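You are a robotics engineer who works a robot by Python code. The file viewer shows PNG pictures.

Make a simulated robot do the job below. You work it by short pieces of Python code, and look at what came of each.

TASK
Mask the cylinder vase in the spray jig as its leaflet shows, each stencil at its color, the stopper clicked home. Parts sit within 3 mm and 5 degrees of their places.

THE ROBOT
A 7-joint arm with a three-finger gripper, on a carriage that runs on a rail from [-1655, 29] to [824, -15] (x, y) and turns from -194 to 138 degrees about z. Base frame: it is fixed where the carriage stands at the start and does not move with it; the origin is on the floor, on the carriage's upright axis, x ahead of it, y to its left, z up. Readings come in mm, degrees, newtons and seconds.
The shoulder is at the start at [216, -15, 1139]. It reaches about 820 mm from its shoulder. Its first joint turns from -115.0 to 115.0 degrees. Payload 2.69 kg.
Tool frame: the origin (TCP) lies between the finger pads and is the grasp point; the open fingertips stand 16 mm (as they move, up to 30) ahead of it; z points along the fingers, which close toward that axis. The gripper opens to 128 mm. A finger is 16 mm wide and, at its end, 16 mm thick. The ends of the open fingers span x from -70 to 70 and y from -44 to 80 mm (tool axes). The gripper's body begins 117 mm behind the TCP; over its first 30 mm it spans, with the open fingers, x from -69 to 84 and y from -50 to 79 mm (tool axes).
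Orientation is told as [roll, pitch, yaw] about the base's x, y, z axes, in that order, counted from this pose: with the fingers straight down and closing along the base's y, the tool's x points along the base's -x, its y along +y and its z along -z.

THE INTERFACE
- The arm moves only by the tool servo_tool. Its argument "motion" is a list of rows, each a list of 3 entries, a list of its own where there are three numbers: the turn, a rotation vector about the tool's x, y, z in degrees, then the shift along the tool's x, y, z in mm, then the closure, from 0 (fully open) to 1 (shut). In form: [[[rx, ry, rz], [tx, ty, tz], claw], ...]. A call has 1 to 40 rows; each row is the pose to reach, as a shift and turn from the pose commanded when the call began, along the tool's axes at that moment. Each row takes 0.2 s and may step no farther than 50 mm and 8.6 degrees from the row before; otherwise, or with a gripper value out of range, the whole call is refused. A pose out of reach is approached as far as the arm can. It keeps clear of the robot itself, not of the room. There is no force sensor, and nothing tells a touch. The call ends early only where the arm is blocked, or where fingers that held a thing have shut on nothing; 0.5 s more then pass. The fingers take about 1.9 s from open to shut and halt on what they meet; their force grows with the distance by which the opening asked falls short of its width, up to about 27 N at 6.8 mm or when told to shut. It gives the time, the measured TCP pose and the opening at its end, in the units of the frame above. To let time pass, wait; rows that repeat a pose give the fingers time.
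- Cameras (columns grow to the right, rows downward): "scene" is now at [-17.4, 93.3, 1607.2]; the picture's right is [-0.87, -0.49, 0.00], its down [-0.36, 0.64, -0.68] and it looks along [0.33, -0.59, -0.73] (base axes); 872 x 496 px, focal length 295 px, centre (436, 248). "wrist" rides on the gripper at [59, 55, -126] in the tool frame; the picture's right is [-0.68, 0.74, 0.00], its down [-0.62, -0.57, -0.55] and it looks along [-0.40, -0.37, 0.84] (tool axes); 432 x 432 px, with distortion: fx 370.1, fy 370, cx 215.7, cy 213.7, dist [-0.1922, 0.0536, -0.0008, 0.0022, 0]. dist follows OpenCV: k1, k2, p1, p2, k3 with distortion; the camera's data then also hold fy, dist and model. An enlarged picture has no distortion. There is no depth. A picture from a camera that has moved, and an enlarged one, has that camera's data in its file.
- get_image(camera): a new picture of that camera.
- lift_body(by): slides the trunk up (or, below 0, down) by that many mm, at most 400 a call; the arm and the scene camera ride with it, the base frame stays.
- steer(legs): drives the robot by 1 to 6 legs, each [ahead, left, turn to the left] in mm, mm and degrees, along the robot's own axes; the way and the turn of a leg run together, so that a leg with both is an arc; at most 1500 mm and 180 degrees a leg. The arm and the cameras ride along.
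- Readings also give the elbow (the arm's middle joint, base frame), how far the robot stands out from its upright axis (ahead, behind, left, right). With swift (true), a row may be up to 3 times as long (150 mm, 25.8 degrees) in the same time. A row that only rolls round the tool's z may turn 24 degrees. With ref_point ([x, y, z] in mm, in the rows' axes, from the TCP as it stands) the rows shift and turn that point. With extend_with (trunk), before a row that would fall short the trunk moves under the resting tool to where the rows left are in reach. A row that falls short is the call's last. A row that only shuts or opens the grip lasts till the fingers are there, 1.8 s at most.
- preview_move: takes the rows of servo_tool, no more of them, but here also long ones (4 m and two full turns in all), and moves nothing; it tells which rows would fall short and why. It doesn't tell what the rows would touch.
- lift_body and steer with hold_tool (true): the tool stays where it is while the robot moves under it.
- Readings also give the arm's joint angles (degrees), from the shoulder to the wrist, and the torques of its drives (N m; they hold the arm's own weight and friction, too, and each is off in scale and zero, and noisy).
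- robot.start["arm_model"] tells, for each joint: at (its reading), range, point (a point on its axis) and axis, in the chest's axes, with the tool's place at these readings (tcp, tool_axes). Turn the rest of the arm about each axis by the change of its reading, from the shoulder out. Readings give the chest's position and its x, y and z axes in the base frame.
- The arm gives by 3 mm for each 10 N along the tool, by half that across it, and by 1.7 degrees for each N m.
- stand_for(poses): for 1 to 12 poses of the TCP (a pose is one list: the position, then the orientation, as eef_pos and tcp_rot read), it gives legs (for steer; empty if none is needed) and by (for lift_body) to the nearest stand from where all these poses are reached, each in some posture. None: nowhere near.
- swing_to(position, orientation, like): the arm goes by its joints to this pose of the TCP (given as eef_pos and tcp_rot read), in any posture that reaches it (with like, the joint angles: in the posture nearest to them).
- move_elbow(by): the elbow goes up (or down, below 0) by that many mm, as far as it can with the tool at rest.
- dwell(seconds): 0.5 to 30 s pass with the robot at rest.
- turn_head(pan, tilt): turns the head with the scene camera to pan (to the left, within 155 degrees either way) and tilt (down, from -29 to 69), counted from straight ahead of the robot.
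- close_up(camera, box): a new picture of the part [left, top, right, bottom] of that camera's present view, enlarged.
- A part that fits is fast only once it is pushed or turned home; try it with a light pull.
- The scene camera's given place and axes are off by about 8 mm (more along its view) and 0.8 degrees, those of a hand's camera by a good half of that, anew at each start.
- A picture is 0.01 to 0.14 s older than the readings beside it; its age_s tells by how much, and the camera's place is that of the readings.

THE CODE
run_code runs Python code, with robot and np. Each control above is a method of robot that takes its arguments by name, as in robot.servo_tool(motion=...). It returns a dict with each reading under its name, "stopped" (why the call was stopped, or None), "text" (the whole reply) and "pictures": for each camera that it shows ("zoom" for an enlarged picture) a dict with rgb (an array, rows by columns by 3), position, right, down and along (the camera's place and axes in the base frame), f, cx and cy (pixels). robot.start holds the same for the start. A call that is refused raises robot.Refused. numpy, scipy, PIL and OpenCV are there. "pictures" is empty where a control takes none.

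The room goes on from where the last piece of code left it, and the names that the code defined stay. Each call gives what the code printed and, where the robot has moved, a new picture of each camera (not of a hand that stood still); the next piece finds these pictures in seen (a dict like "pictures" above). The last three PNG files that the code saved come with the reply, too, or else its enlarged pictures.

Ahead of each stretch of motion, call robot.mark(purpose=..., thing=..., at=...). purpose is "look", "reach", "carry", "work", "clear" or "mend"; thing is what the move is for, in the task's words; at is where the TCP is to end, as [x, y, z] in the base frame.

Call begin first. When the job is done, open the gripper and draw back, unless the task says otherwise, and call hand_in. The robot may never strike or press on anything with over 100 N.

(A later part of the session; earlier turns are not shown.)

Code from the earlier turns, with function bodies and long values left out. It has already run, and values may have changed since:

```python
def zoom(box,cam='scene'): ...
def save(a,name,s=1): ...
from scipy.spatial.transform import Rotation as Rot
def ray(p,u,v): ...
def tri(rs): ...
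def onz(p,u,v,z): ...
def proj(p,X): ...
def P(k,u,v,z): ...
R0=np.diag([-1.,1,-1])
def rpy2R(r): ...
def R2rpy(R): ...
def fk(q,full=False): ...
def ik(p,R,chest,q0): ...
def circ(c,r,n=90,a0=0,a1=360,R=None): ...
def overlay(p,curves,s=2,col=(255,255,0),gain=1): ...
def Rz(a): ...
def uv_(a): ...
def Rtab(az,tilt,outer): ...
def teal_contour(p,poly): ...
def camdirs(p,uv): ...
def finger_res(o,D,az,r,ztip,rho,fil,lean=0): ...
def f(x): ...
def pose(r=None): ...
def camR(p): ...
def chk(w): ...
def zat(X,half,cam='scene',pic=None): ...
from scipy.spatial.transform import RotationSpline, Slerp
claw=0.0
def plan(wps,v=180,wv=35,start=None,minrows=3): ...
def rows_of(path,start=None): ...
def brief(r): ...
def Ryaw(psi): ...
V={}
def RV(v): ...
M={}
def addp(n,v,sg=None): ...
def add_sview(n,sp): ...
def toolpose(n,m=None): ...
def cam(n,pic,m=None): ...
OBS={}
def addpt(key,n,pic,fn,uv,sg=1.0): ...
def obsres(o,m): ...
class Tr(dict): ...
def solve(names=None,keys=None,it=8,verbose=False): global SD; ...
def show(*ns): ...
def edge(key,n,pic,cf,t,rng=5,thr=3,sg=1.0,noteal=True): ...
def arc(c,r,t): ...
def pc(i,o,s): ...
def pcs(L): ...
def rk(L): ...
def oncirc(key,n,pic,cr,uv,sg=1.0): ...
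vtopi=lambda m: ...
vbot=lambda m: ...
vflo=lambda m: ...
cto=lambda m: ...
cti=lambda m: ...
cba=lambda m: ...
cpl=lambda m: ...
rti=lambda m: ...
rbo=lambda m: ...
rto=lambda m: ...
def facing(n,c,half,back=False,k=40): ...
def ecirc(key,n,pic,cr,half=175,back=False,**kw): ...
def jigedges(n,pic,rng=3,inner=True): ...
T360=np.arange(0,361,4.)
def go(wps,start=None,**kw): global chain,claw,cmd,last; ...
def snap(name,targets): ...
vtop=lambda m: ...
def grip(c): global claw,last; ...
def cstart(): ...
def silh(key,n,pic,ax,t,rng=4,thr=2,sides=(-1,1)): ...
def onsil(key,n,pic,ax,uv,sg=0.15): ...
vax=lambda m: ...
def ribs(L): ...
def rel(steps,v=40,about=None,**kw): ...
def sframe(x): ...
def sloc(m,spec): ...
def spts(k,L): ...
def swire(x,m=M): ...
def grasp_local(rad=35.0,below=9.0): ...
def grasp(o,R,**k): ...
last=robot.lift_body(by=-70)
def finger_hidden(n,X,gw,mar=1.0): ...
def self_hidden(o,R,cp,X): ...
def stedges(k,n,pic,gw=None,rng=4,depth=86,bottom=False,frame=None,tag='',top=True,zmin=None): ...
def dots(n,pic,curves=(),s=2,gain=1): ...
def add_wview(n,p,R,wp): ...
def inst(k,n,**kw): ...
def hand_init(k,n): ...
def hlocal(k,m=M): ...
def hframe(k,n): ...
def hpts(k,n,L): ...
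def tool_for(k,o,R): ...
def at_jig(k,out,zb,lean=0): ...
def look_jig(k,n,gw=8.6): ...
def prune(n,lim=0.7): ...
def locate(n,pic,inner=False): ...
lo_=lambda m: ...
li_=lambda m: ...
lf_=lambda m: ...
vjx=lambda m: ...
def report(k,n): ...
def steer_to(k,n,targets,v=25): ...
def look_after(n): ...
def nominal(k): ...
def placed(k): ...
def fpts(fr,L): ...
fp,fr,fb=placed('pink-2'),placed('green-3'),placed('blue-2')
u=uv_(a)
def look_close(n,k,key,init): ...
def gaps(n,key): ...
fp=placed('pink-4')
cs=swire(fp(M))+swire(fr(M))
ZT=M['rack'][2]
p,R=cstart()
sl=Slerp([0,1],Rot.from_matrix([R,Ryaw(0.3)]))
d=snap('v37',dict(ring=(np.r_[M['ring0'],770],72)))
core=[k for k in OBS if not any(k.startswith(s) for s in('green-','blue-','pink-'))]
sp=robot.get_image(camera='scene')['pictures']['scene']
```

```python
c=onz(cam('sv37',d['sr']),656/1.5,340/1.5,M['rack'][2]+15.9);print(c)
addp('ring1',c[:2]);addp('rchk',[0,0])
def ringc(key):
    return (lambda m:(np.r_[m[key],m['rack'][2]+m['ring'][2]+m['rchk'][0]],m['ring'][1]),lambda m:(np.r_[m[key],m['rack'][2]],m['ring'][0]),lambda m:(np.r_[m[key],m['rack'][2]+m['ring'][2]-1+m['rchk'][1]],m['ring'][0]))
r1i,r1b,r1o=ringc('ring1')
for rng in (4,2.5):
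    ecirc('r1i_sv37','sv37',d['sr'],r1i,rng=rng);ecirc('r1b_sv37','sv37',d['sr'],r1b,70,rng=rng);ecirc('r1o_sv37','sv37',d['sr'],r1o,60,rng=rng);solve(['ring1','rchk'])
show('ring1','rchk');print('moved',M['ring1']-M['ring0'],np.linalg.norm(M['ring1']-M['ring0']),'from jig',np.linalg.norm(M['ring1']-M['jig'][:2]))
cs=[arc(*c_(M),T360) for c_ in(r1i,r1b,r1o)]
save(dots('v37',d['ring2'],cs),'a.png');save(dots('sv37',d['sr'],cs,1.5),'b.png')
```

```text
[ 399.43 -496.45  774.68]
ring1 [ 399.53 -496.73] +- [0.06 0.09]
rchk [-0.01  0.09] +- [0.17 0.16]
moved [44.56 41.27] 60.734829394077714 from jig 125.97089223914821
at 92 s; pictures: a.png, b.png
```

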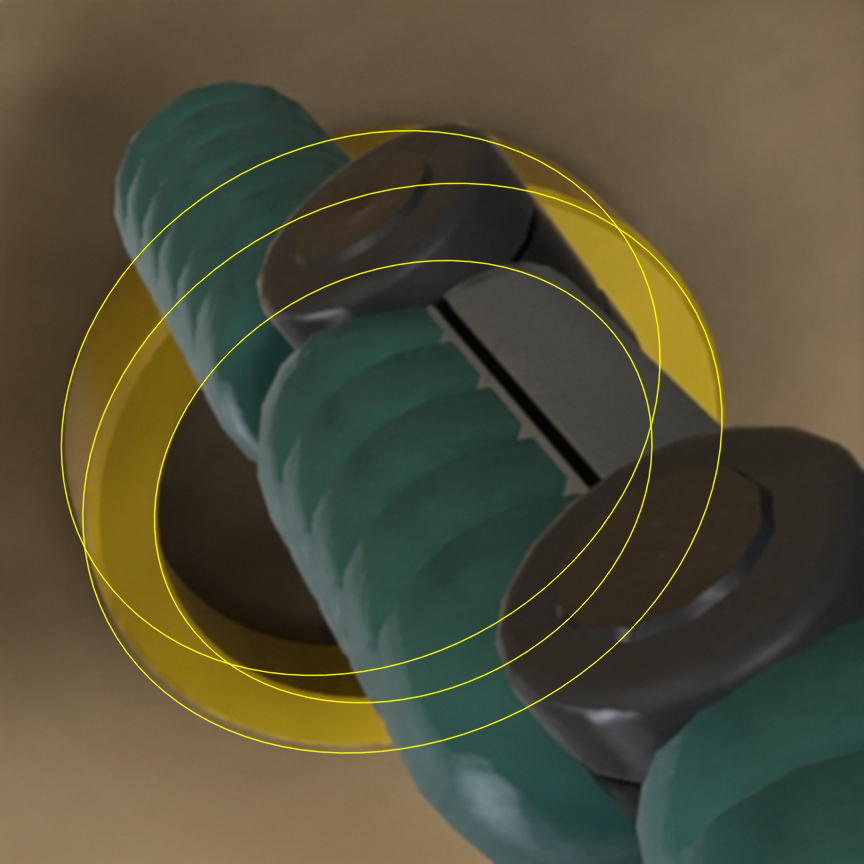

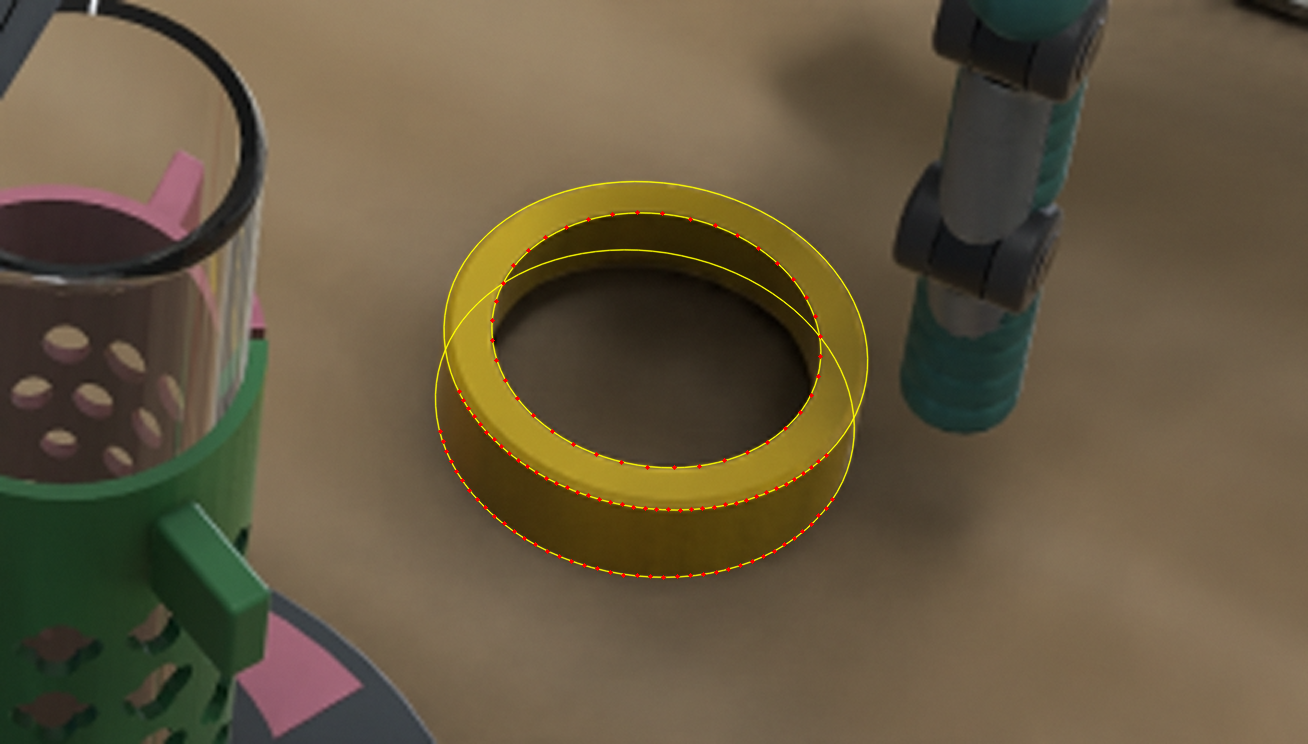

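```python
ZT=M['rack'][2]
robot.mark(purpose='reach',thing='yellow ring',at=[*M['ring1'],ZT+33])
go([(np.r_[M['ring1'],815],Ryaw(0.3),0.42)],start=toolpose('v37'),v=90)
d=snap('v38',dict(ring=(np.r_[M['ring1'],770],76)))
for rng in (7,3):
    ecirc('r1i_v38','v38',d['ring'],r1i,rng=rng);ecirc('r1b_v38','v38',d['ring'],r1b,60,rng=rng);solve(['d_v38','ring1'])
show('ring1','d_v38');print(toolpose('v38')[0],R2rpy(toolpose('v38')[1]))
d['rz']=zat(np.r_[M['ring1']+18*uv_(-43)[:2],768],36,'wrist',cam('v38',d['w']))
save(np.hstack([dots('v38',d['ring'],[arc(*c(M),T360) for c in(r1i,r1b)]),overlay(cam('v38',d['rz']),[],gain=1.8)]),'a.png')
```

```text
{'stopped': None, 'time_s': 94.1, 'eef_pos': [399.0, -497.5, 815.3], 'tcp_rot': [-0.1, 0.1, 0.3], 'gripper_width': 73.7, 'joint angles': [40.3, 52.5, 45.3, 99.5, -10.8, 40.7, -103.4], 'joint torques': [0.87, -0.4, -13.19, -5.06, 0.01, -0.01, 0.02], 'chest position': [238.2, -4.6, 1087.9]}
meas-chain [-1.69  1.93 -3.55] [ 0.03  0.2  -0.22]
ring1 [ 399.53 -496.74] +- [0.06 0.05]
d_v38 [ 0.36  0.1  -0.14  0.01  0.01 -0.  ] +- [0.12 0.12 0.27 0.09 0.09 0.09]
[ 399.68 -497.36  815.61] [-0.16  0.07  0.41]
at 94 s; pictures: scene, wrist, a.png
```

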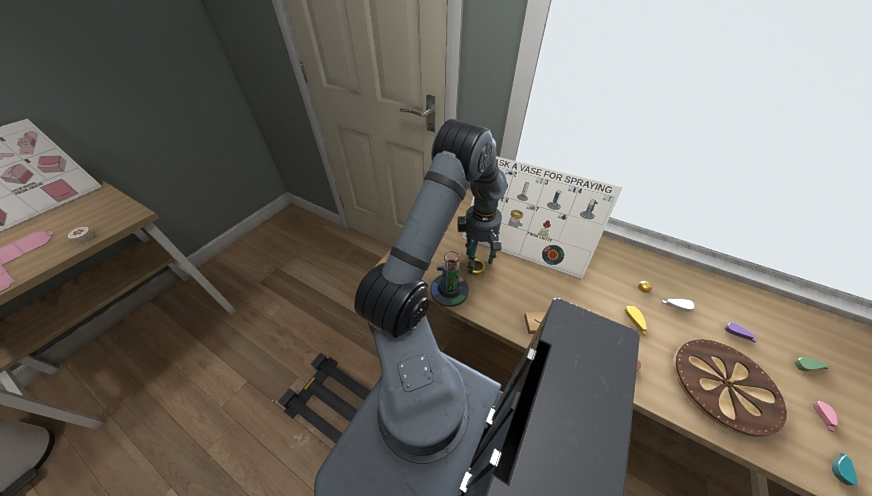

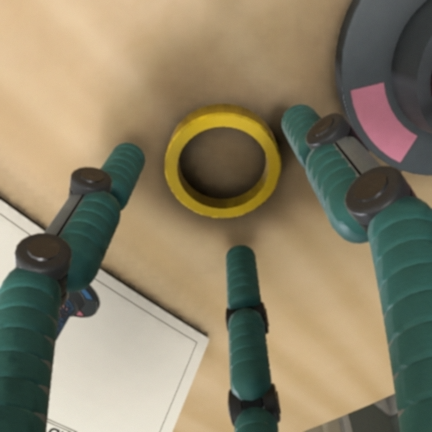

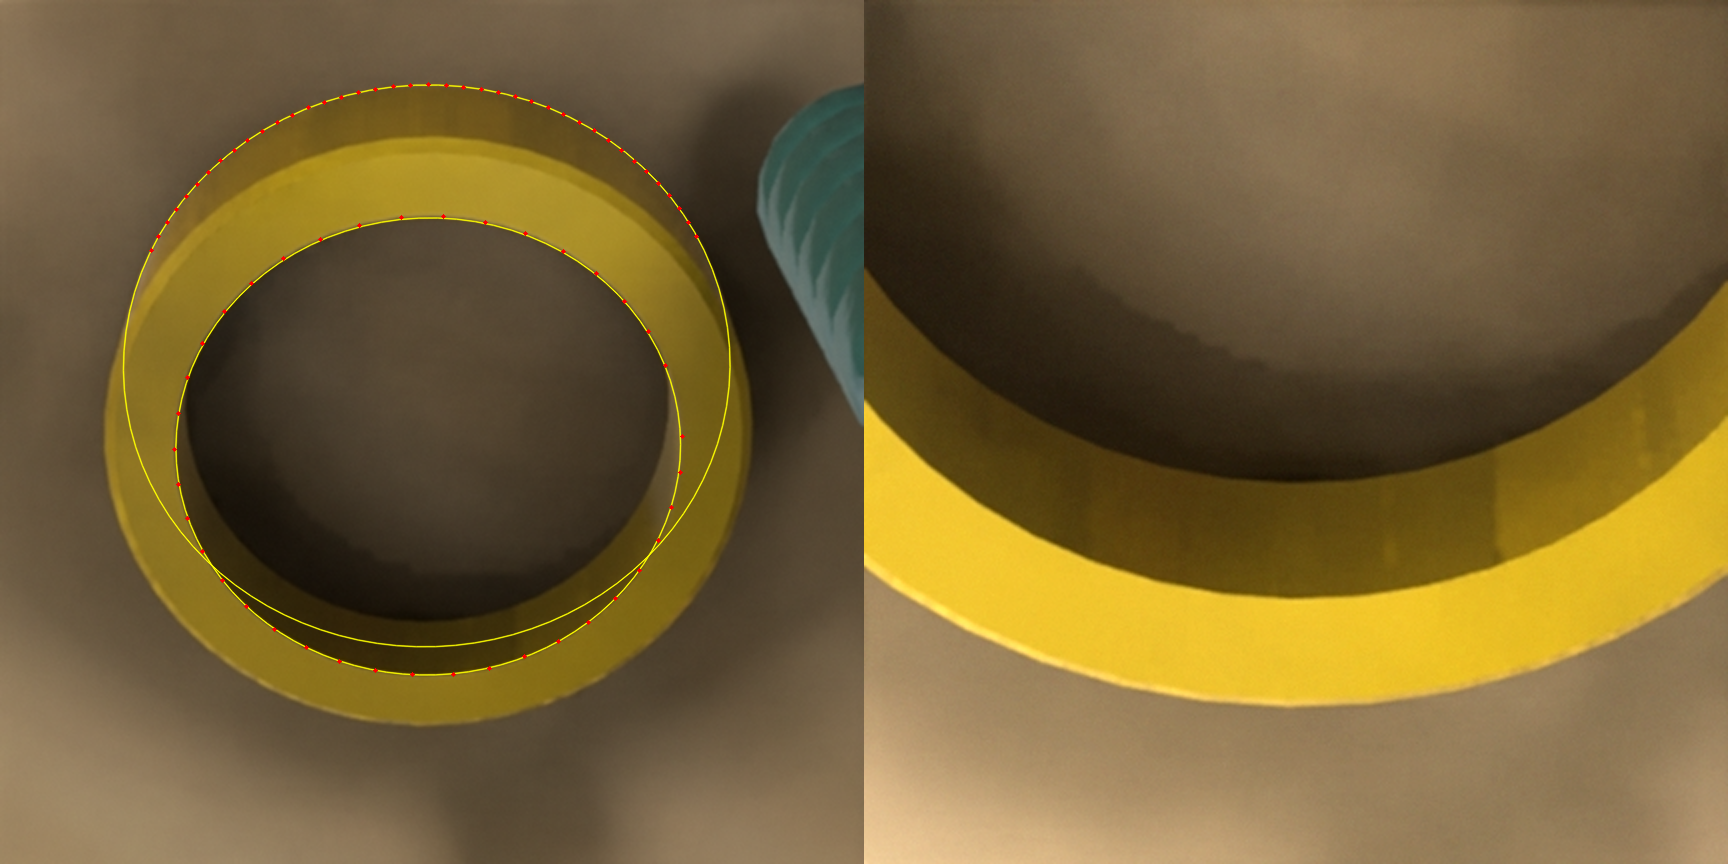

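```python
addp('rlow',[5]);oncirc('rlow','v38',d['rz'],lambda m:(np.r_[m['ring1'],m['rack'][2]+m['rlow'][0]],m['ring'][1]),np.array([(1295-864,482),(1100-864,447),(1500-864,443)])/2);solve(['rlow']);show('rlow')
go([(np.r_[M['ring1'],ZT+32.7],Ryaw(0.3),0.45)],start=toolpose('v38'),v=45)
grip(0.585)
d=snap('v39',dict(ring=(np.r_[M['ring1'],770],82)))
p,R=toolpose('v39');addp('h_ring',[0,0,p[2]-ZT-15.9,0,0],[.5,.5,.8,1,1])
def rframe(n,m=M):
    p,R=toolpose(n,m);h=m['h_ring'];return p+R@h[:3],R@RV([h[3],h[4],0])@R0
def rcurve(n,r,dz): 
    def f(m,t):
        o,Rr=rframe(n,m);return arc([0,0,dz(m)],r(m),t)@Rr.T+o
    return f
RCV=dict(i=(lambda m:m['ring'][1],lambda m:0),b=(lambda m:m['ring'][0],lambda m:-m['ring'][2]),o=(lambda m:m['ring'][0],lambda m:-0.95),l=(lambda m:m['ring'][1],lambda m:m['rlow'][0]-m['ring'][2]))
def ringedges(n,pic,rng,vn=None):
    vn=vn or n;o,Rr=rframe(n);c=Rr.T@(cam(vn,{})['position']-o);a=np.degrees(np.arctan2(c[1],c[0]))
    for k,t in dict(i=np.linspace(0,350,40),b=a+np.linspace(-28,50,16),o=a+np.linspace(-28,50,16),l=a+180+np.linspace(-55,55,20)).items():
        edge(f'ringh.{k}_{vn}',vn,pic,rcurve(n,*RCV[k]),t,rng=rng)
def rwire(n): return [rcurve(n,*RCV[k])(M,T360) for k in 'ib']
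for rng in (7,3): ringedges('v39',d['ring'],rng);solve(['h_ring'])
show('h_ring');save(dots('v39',d['ring'],rwire('v39'),gain=1.3),'a.png')
```

```text
rlow [5.84] +- [0.12]
{'stopped': None, 'time_s': 95.5, 'eef_pos': [399.8, -496.6, 791.3], 'tcp_rot': [0.4, -0.2, 0.3], 'gripper_width': 70.2, 'joint angles': [40.3, 52.8, 49.0, 99.1, -9.1, 37.3, -103.4], 'joint torques': [0.67, -0.18, -13.28, -4.73, 0.05, -0.17, 0.01], 'chest position': [238.1, -4.7, 1087.9]}
meas-chain [-0.8   2.19 -3.42] [ 0.37 -0.03 -0.1 ]
{'stopped': None, 'time_s': 96.6, 'eef_pos': [399.8, -496.7, 791.4], 'tcp_rot': [0.4, -0.2, 0.3], 'gripper_width': 56.6, 'joint angles': [40.3, 52.8, 49.0, 99.1, -9.0, 37.3, -103.5], 'joint torques': [0.67, -0.14, -13.57, -4.49, -0.05, -0.04, 0.01], 'chest position': [238.2, -4.6, 1087.9]}
h_ring [-0.38 -0.06 16.83  0.17  0.52] +- [0.08 0.09 0.24 0.27 0.23]
at 97 s; pictures: scene, wrist, a.png
```

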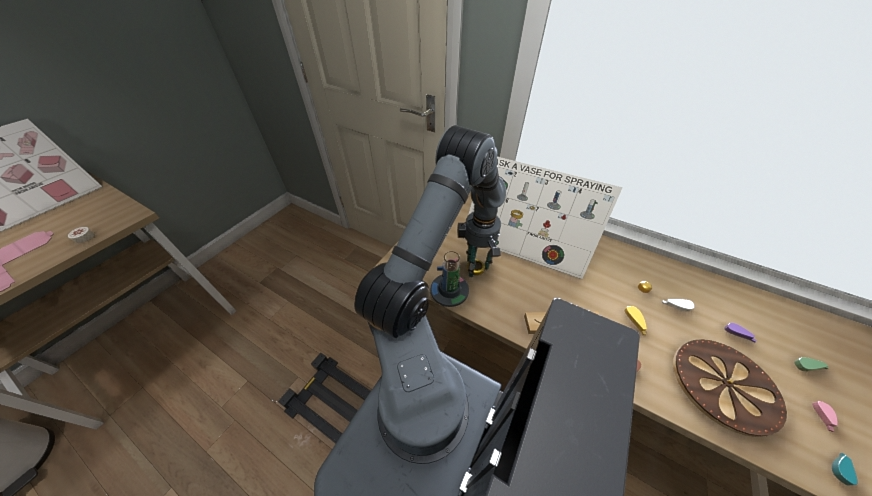

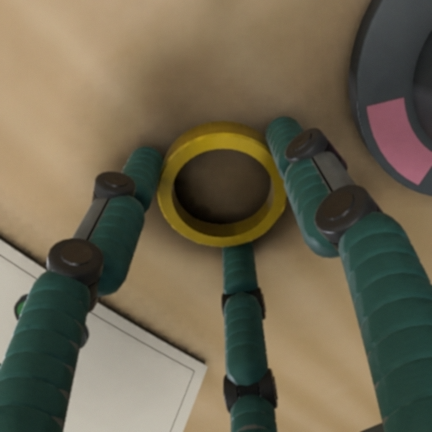

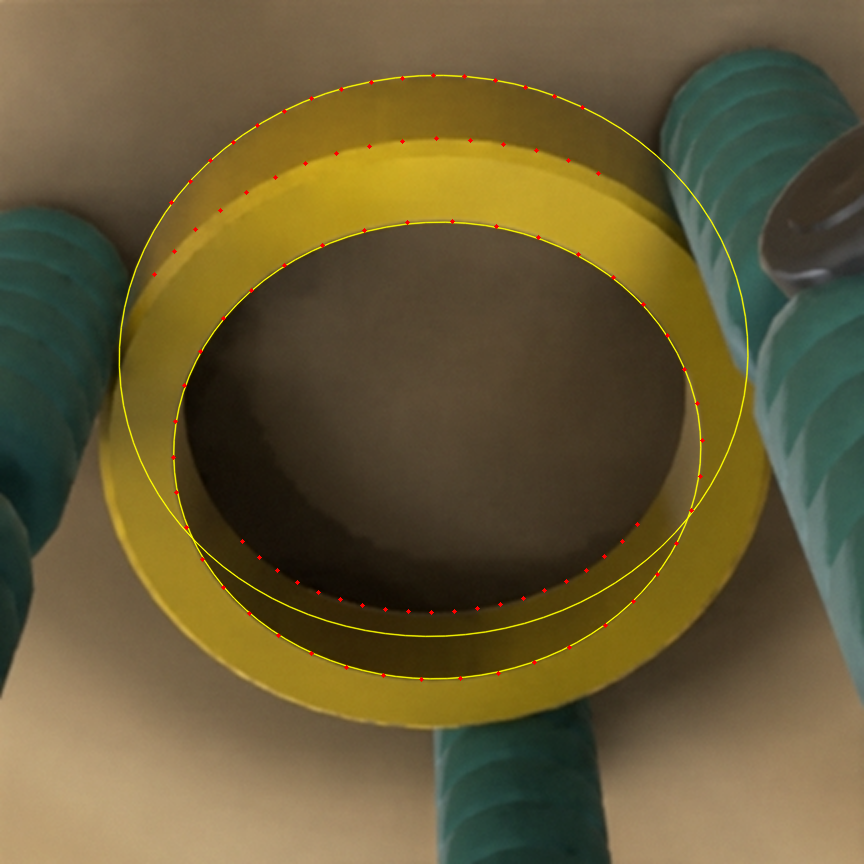

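```python
show('vase','jig')
J2=M['jig'][:2].copy()
robot.mark(purpose='carry',thing='yellow ring',at=[*J2,912])
Rr_=Ryaw(0.3)
go([([399.6,-496.5,850],Rr_,claw,120),([403,-484,955],Rr_,claw),([420,-425,974],Rr_,claw),(np.r_[J2+[-1,-4],970],Rr_,claw,110),(np.r_[J2,958],Rr_,claw,40)],start=cstart(),v=160)
def look_ring(n):
    J_=M['jig'][:3]
    d=snap(n,dict(jig=(J_+[0,0,8],85)));o,_=rframe(n);d['ring']=zat(o-[0,0,10],85,'wrist',cam(n,d['w']))
    sp=robot.get_image(camera='scene')['pictures']['scene'];add_sview('s'+n,sp);d['sp']=sp
    d['s']=zat(J_+[0,0,75],35,pic=cam('s'+n,sp));locate(n,d['jig']);locate('s'+n,d['s']);return d
d=look_ring('v40')
addp('vt',np.r_[J2,M['jig'][2]+148.6],[1.5,1.5,1])
rim=lambda m:(m['vt']-[0,0,1.2],m['vase'][0]-0.05)
cs=rwire('v40')+[arc(*rim(M),T360)]
print(toolpose('v40')[0],R2rpy(toolpose('v40')[1]),M['d_v40'])
save(np.hstack([dots('v40',d['ring'],cs,gain=1.2),dots('v40',d['jig'],gain=1.2)]),'a.png');save(dots('sv40',d['s'],cs+swire(fp(M))+swire(fr(M))+swire(fb(M)),3)[:1300,800:1800],'b.png')
```

```text
vase [ 22.12 148.94  19.08   6.79] +- None
jig [ 433.91 -375.55  771.45   30.31] +- None
{'stopped': None, 'time_s': 99.7, 'eef_pos': [434.3, -376.4, 957.9], 'tcp_rot': [-0.1, 0.1, 0.3], 'gripper_width': 56.6, 'joint angles': [33.5, 55.8, 10.3, 120.9, -15.3, 56.9, -104.6], 'joint torques': [-0.25, 0.29, -8.35, -5.44, 0.04, -0.17, 0.03], 'chest position': [238.2, -4.6, 1087.9]}
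meas-chain [-0.96  1.07 -3.24] [ 0.02  0.09 -0.14]
[ 433.78 -375.64  958.55] [-0.14  0.14  0.41] [-0.5   0.42  0.22  0.03  0.05  0.04]
at 100 s; pictures: scene, wrist, a.png, b.png
```

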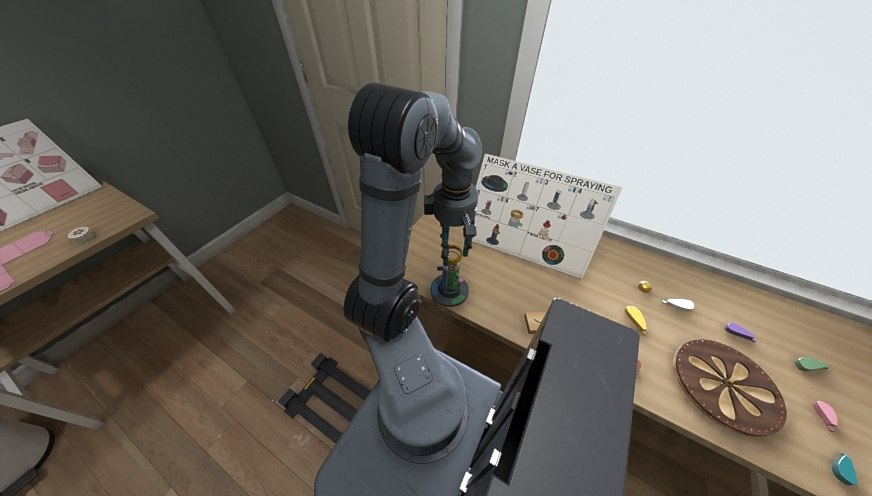

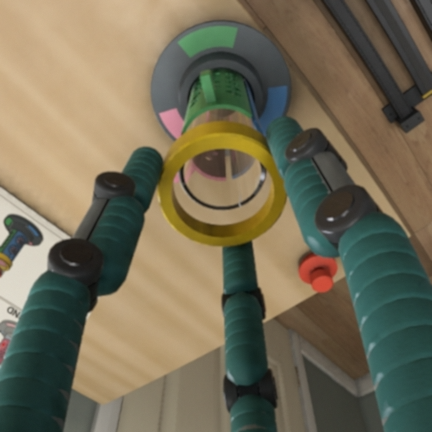

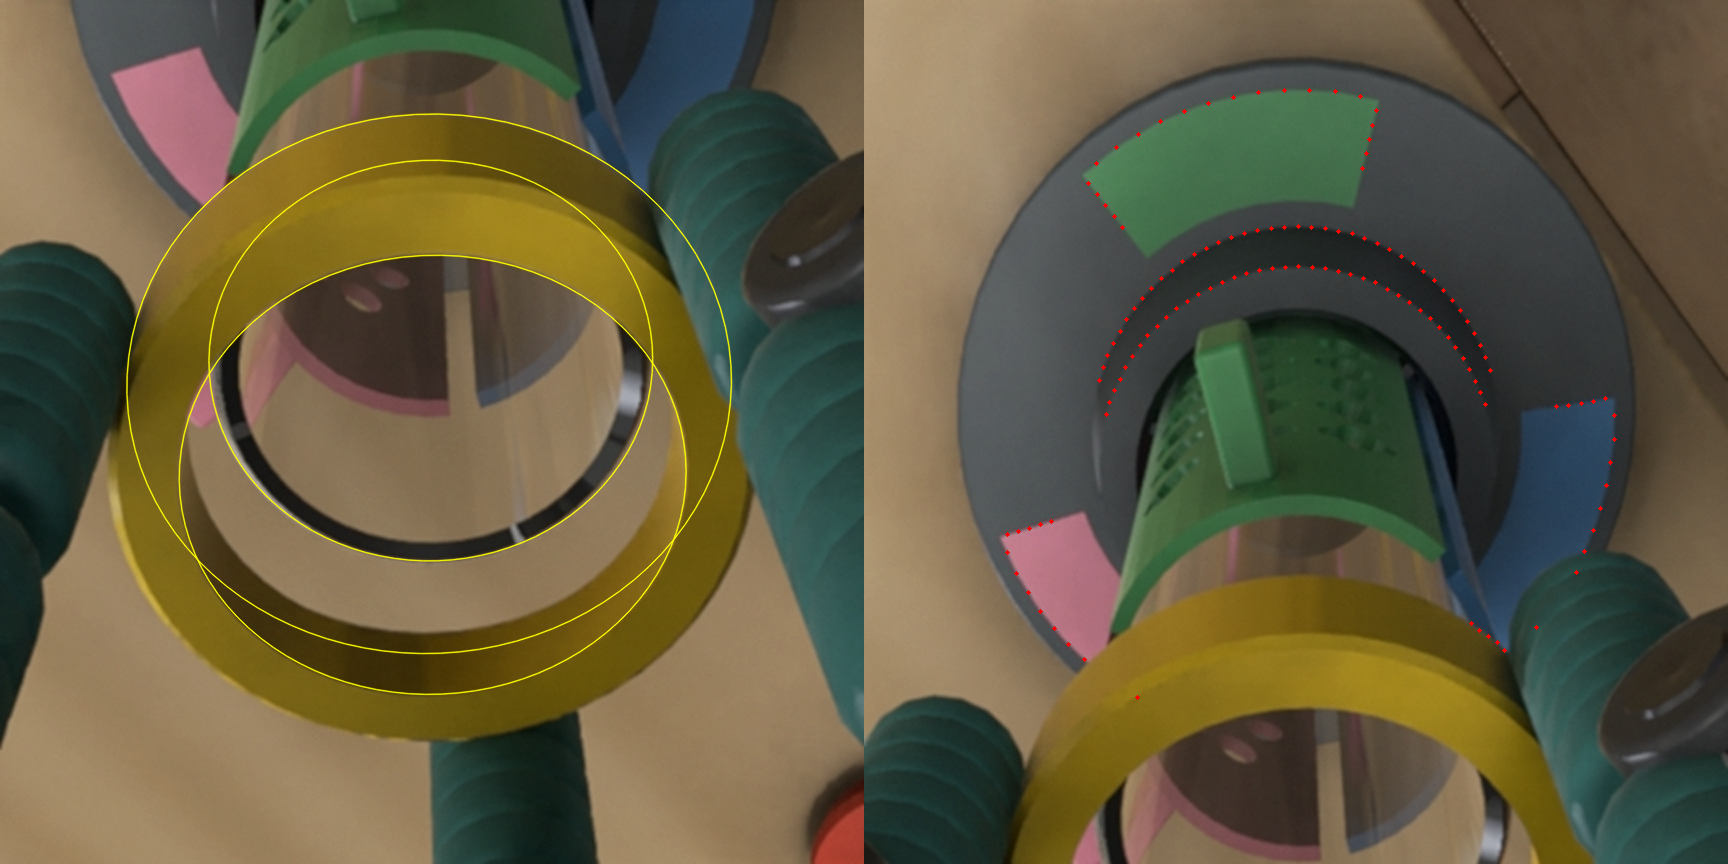

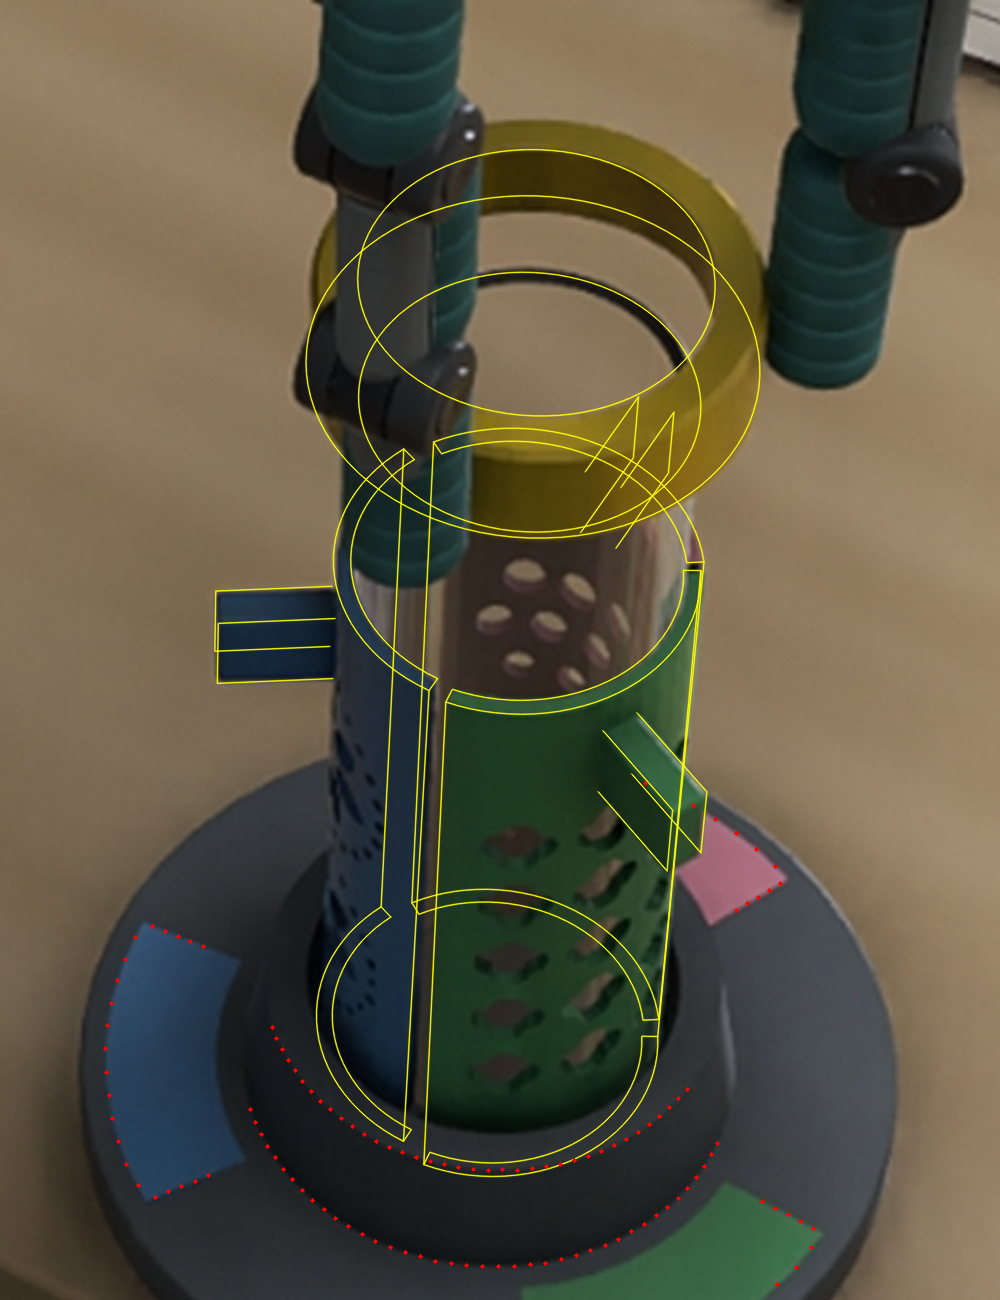

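```python
def rimcurve(n,key='vt'):
    def f(m,t):
        c=arc(m[key]-[0,0,1.2],m['vase'][0]-1.25,t);o=cam(n,{},m)['position'];v=c-o
        tg=arc([0,0,0],1,np.asarray(t)+90);k=np.cross(v,tg);k/=np.linalg.norm(k,axis=1)[:,None]
        k*=np.sign((k*arc([0,0,0],1,t)).sum(1))[:,None];return c+1.2*k
    return f
def rimedge(n,pic,t,key='vt',rng=2): edge(f'{key}_{n}',n,pic,rimcurve(n,key),t,rng=rng)
c=M['vt']
rimedge('v40',d['ring'],facing('v40',c,45,True,20),rng=3)
rimedge('sv40',d['s'],facing('sv40',c,25,True,10)-18)
rimedge('sv36',V['v36']['s'],facing('sv36',c,100,True,30))
rimedge('sv34',V['v34']['s'],facing('sv34',c,100,True,30))
for rng in (3,2): ringedges('v40',d['ring'],rng);ringedges('v40',d['s'],rng*.7,'sv40');solve(['vt','h_ring','d_v40','d_sv36','d_sv34','d_sv40'])
show('vt','h_ring','d_v40')
def rrep(n):
    o,Rr=rframe(n);print('ring top centre',o,'from rim',o-M['vt'],'tilt',Rot.from_matrix(Rr).as_rotvec(degrees=True));return o,Rr
rrep('v40')
for k,f_ in (('blue',fb),('green',fr),('pink',fp)): print(k,f_(M)[0])
d['stop']=zat([655,-425,780],36,'wrist',cam('v40',d['w']))
save(np.hstack([dots('v40',d['ring'],[rimcurve('v40')(M,T360)],gain=1.2),dots('sv36',V['v36']['s'],[rimcurve('sv36')(M,T360)],4)[150:1014,1350:2214]]),'a.png')
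```

```text
vt [ 433.29 -375.11  920.77] +- [0.22 0.38 0.52]
h_ring [-0.4  -0.09 16.89  0.27  0.41] +- [0.06 0.07 0.17 0.18 0.17]
d_v40 [-0.63  0.42  0.21  0.03  0.    0.04] +- [0.16 0.2  0.23 0.06 0.05 0.06]
ring top centre [ 434.02 -375.77  941.66] from rim [ 0.73 -0.66 20.89] tilt [-0.42  0.51  0.41]
blue [ 434.17 -376.08  884.71]
green [ 434.4  -375.27  884.46]
pink [ 433.76 -375.25  884.45]
at 100 s; pictures: a.png
```

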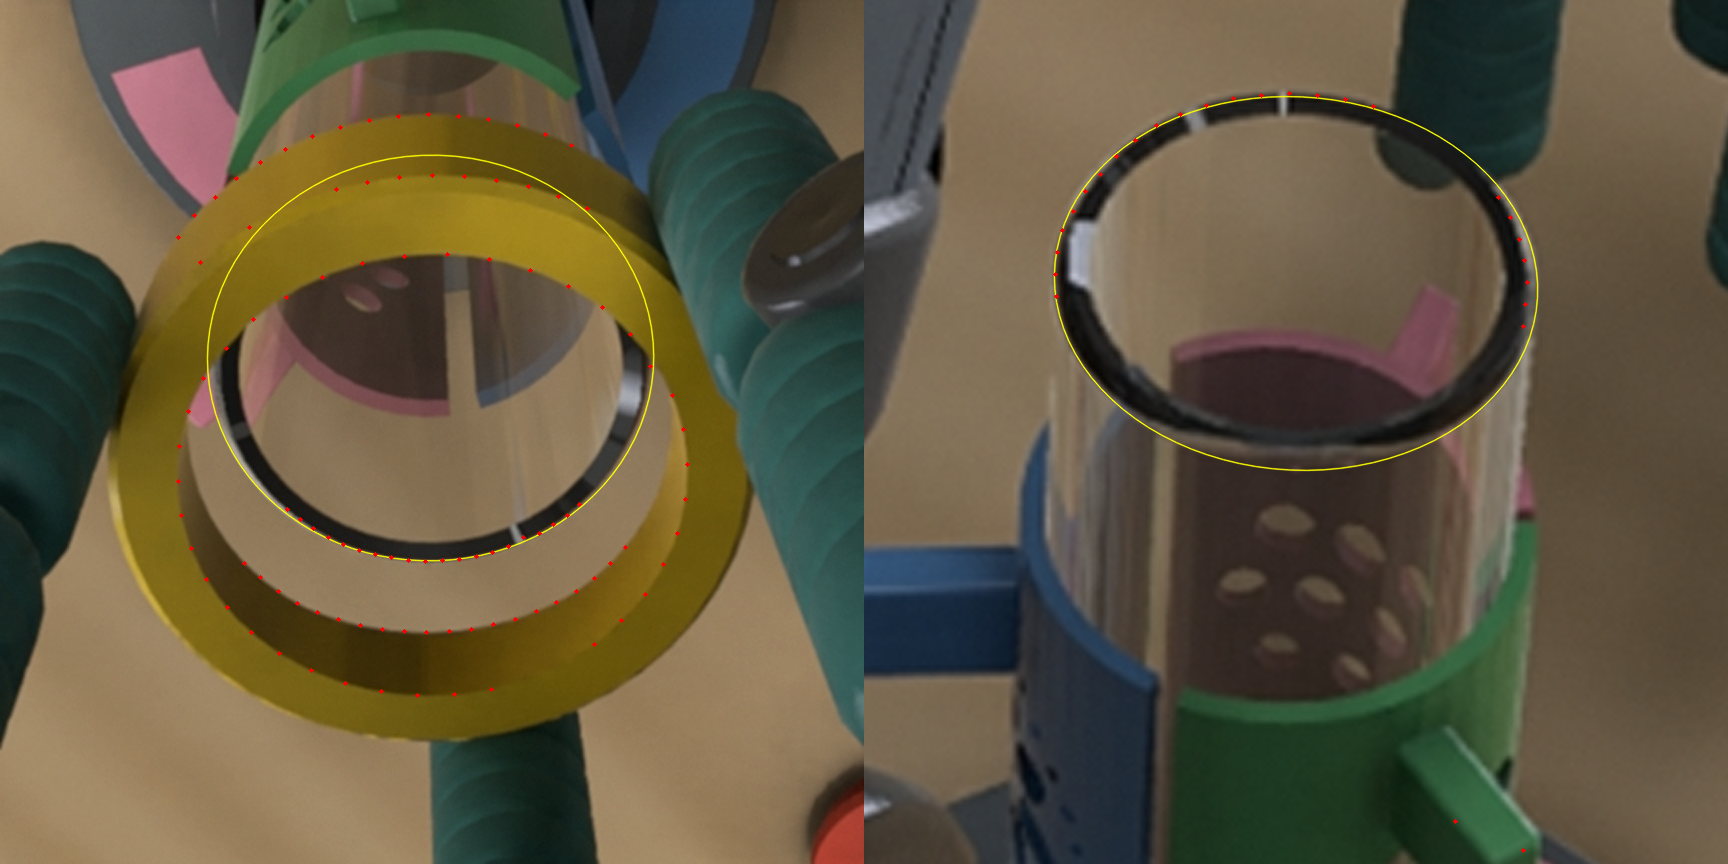

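```python
AX=np.array([433.8,-375.5])
def ring_to(n,zs,v=12,fix=1.0):
    o,Rr=rframe(n);r=-Rot.from_matrix(Rr).as_rotvec(degrees=True)*[1,1,0]*fix
    return rel([(np.r_[AX,z+M['ring'][2]]-o,r,claw) for z in zs],v=v,about=o-[0,0,8])
ring_to('v40',[917.8],fix=0.6)
d=look_ring('v41');rrep('v41');print(M['d_v41'])
cs=rwire('v41')
save(np.hstack([dots('v41',d['ring'],cs+[rimcurve('v41')(M,T360)],gain=1.2),dots('v41',d['jig'],gain=1.2)]),'a.png')
```

```text
{'stopped': None, 'time_s': 101.2, 'eef_pos': [433.1, -375.4, 949.9], 'tcp_rot': [0.2, -0.3, 0.3], 'gripper_width': 56.6, 'joint angles': [33.6, 56.2, 11.2, 121.8, -14.2, 55.0, -104.9], 'joint torques': [0.12, -0.35, -7.67, -5.75, 0.01, -0.16, 0.04], 'chest position': [238.2, -4.7, 1087.9]}
meas-chain [-1.81  1.92 -3.28] [ 0.07 -0.   -0.14]
ring top centre [ 433.54 -374.84  933.81] from rim [ 0.26  0.28 13.04] tilt [-0.1   0.09  0.41]
[ 0.32  0.51  0.02  0.04 -0.03  0.02]
at 101 s; pictures: scene, wrist, a.png
```

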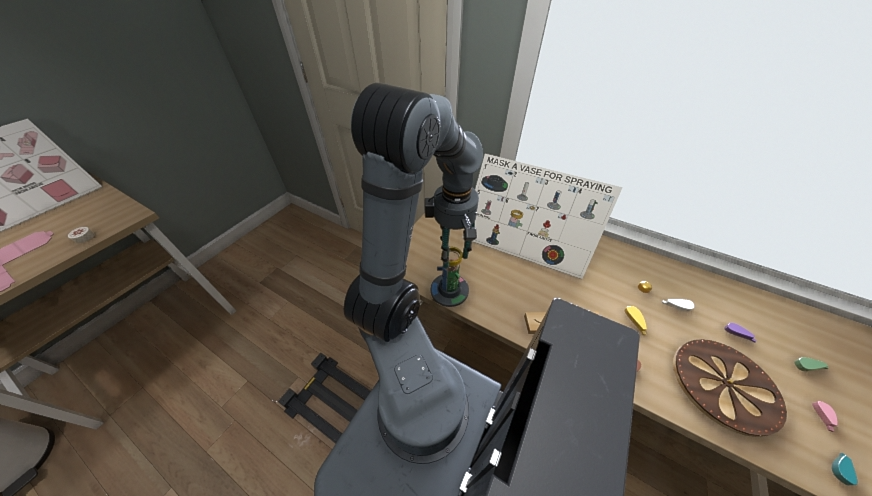

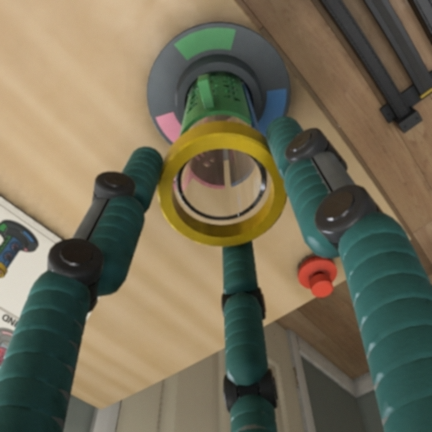

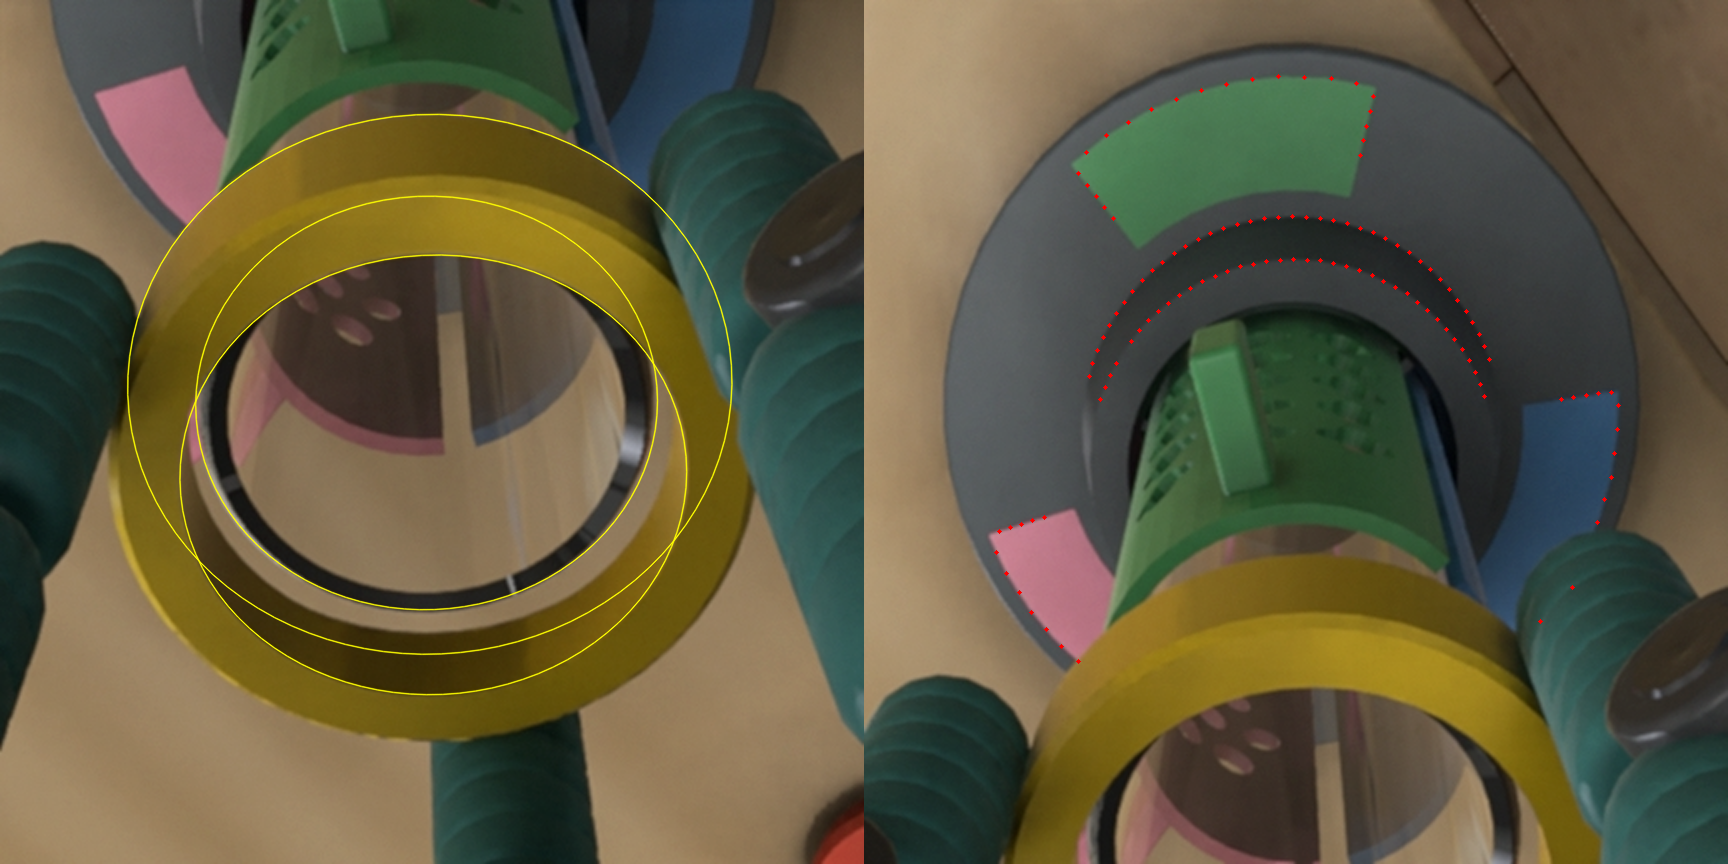

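```python
AX=np.array([433.75,-375.4])
o,Rr=rframe('v41');p,R=cstart()
go([(p+np.r_[AX,916.5+15.9]-o,R,claw,5),(p+np.r_[AX,911+15.9]-o,R,claw,9),(p+np.r_[AX,888+15.9]-o,R,claw,18)],start=(p,R))
d=look_ring('v42');rrep('v42');print(M['d_v42'])
cs=rwire('v42')+swire(fp(M))+swire(fr(M))+swire(fb(M))
save(np.hstack([dots('v42',d['ring'],rwire('v42')+[rimcurve('v42')(M,T360)],gain=1.2),dots('v42',d['jig'],cs,gain=1.2)]),'a.png')
save(np.hstack([dots('sv42',d['s'],cs,3)[100:1300,900:1700],overlay(d['s'],[],3,gain=1.2)[100:1300,900:1700]]),'b.png')
```

```text
{'stopped': None, 'time_s': 104.2, 'eef_pos': [434.0, -375.6, 920.3], 'tcp_rot': [0.1, -0.3, 0.3], 'gripper_width': 56.6, 'joint angles': [32.6, 57.3, 15.7, 124.2, -11.7, 46.8, -102.8], 'joint torques': [0.06, 0.06, -8.71, -4.93, -0.02, -0.09, 0.04], 'chest position': [238.3, -4.6, 1087.9]}
meas-chain [-1.14  2.36 -2.97] [-0.03 -0.   -0.14]
ring top centre [ 434.2  -376.35  903.9 ] from rim [  0.92  -1.24 -16.87] tilt [-0.2   0.1   0.39]
[-0.23 -0.66  0.23 -0.04 -0.    0.02]
at 104 s; pictures: scene, wrist, a.png, b.png
```

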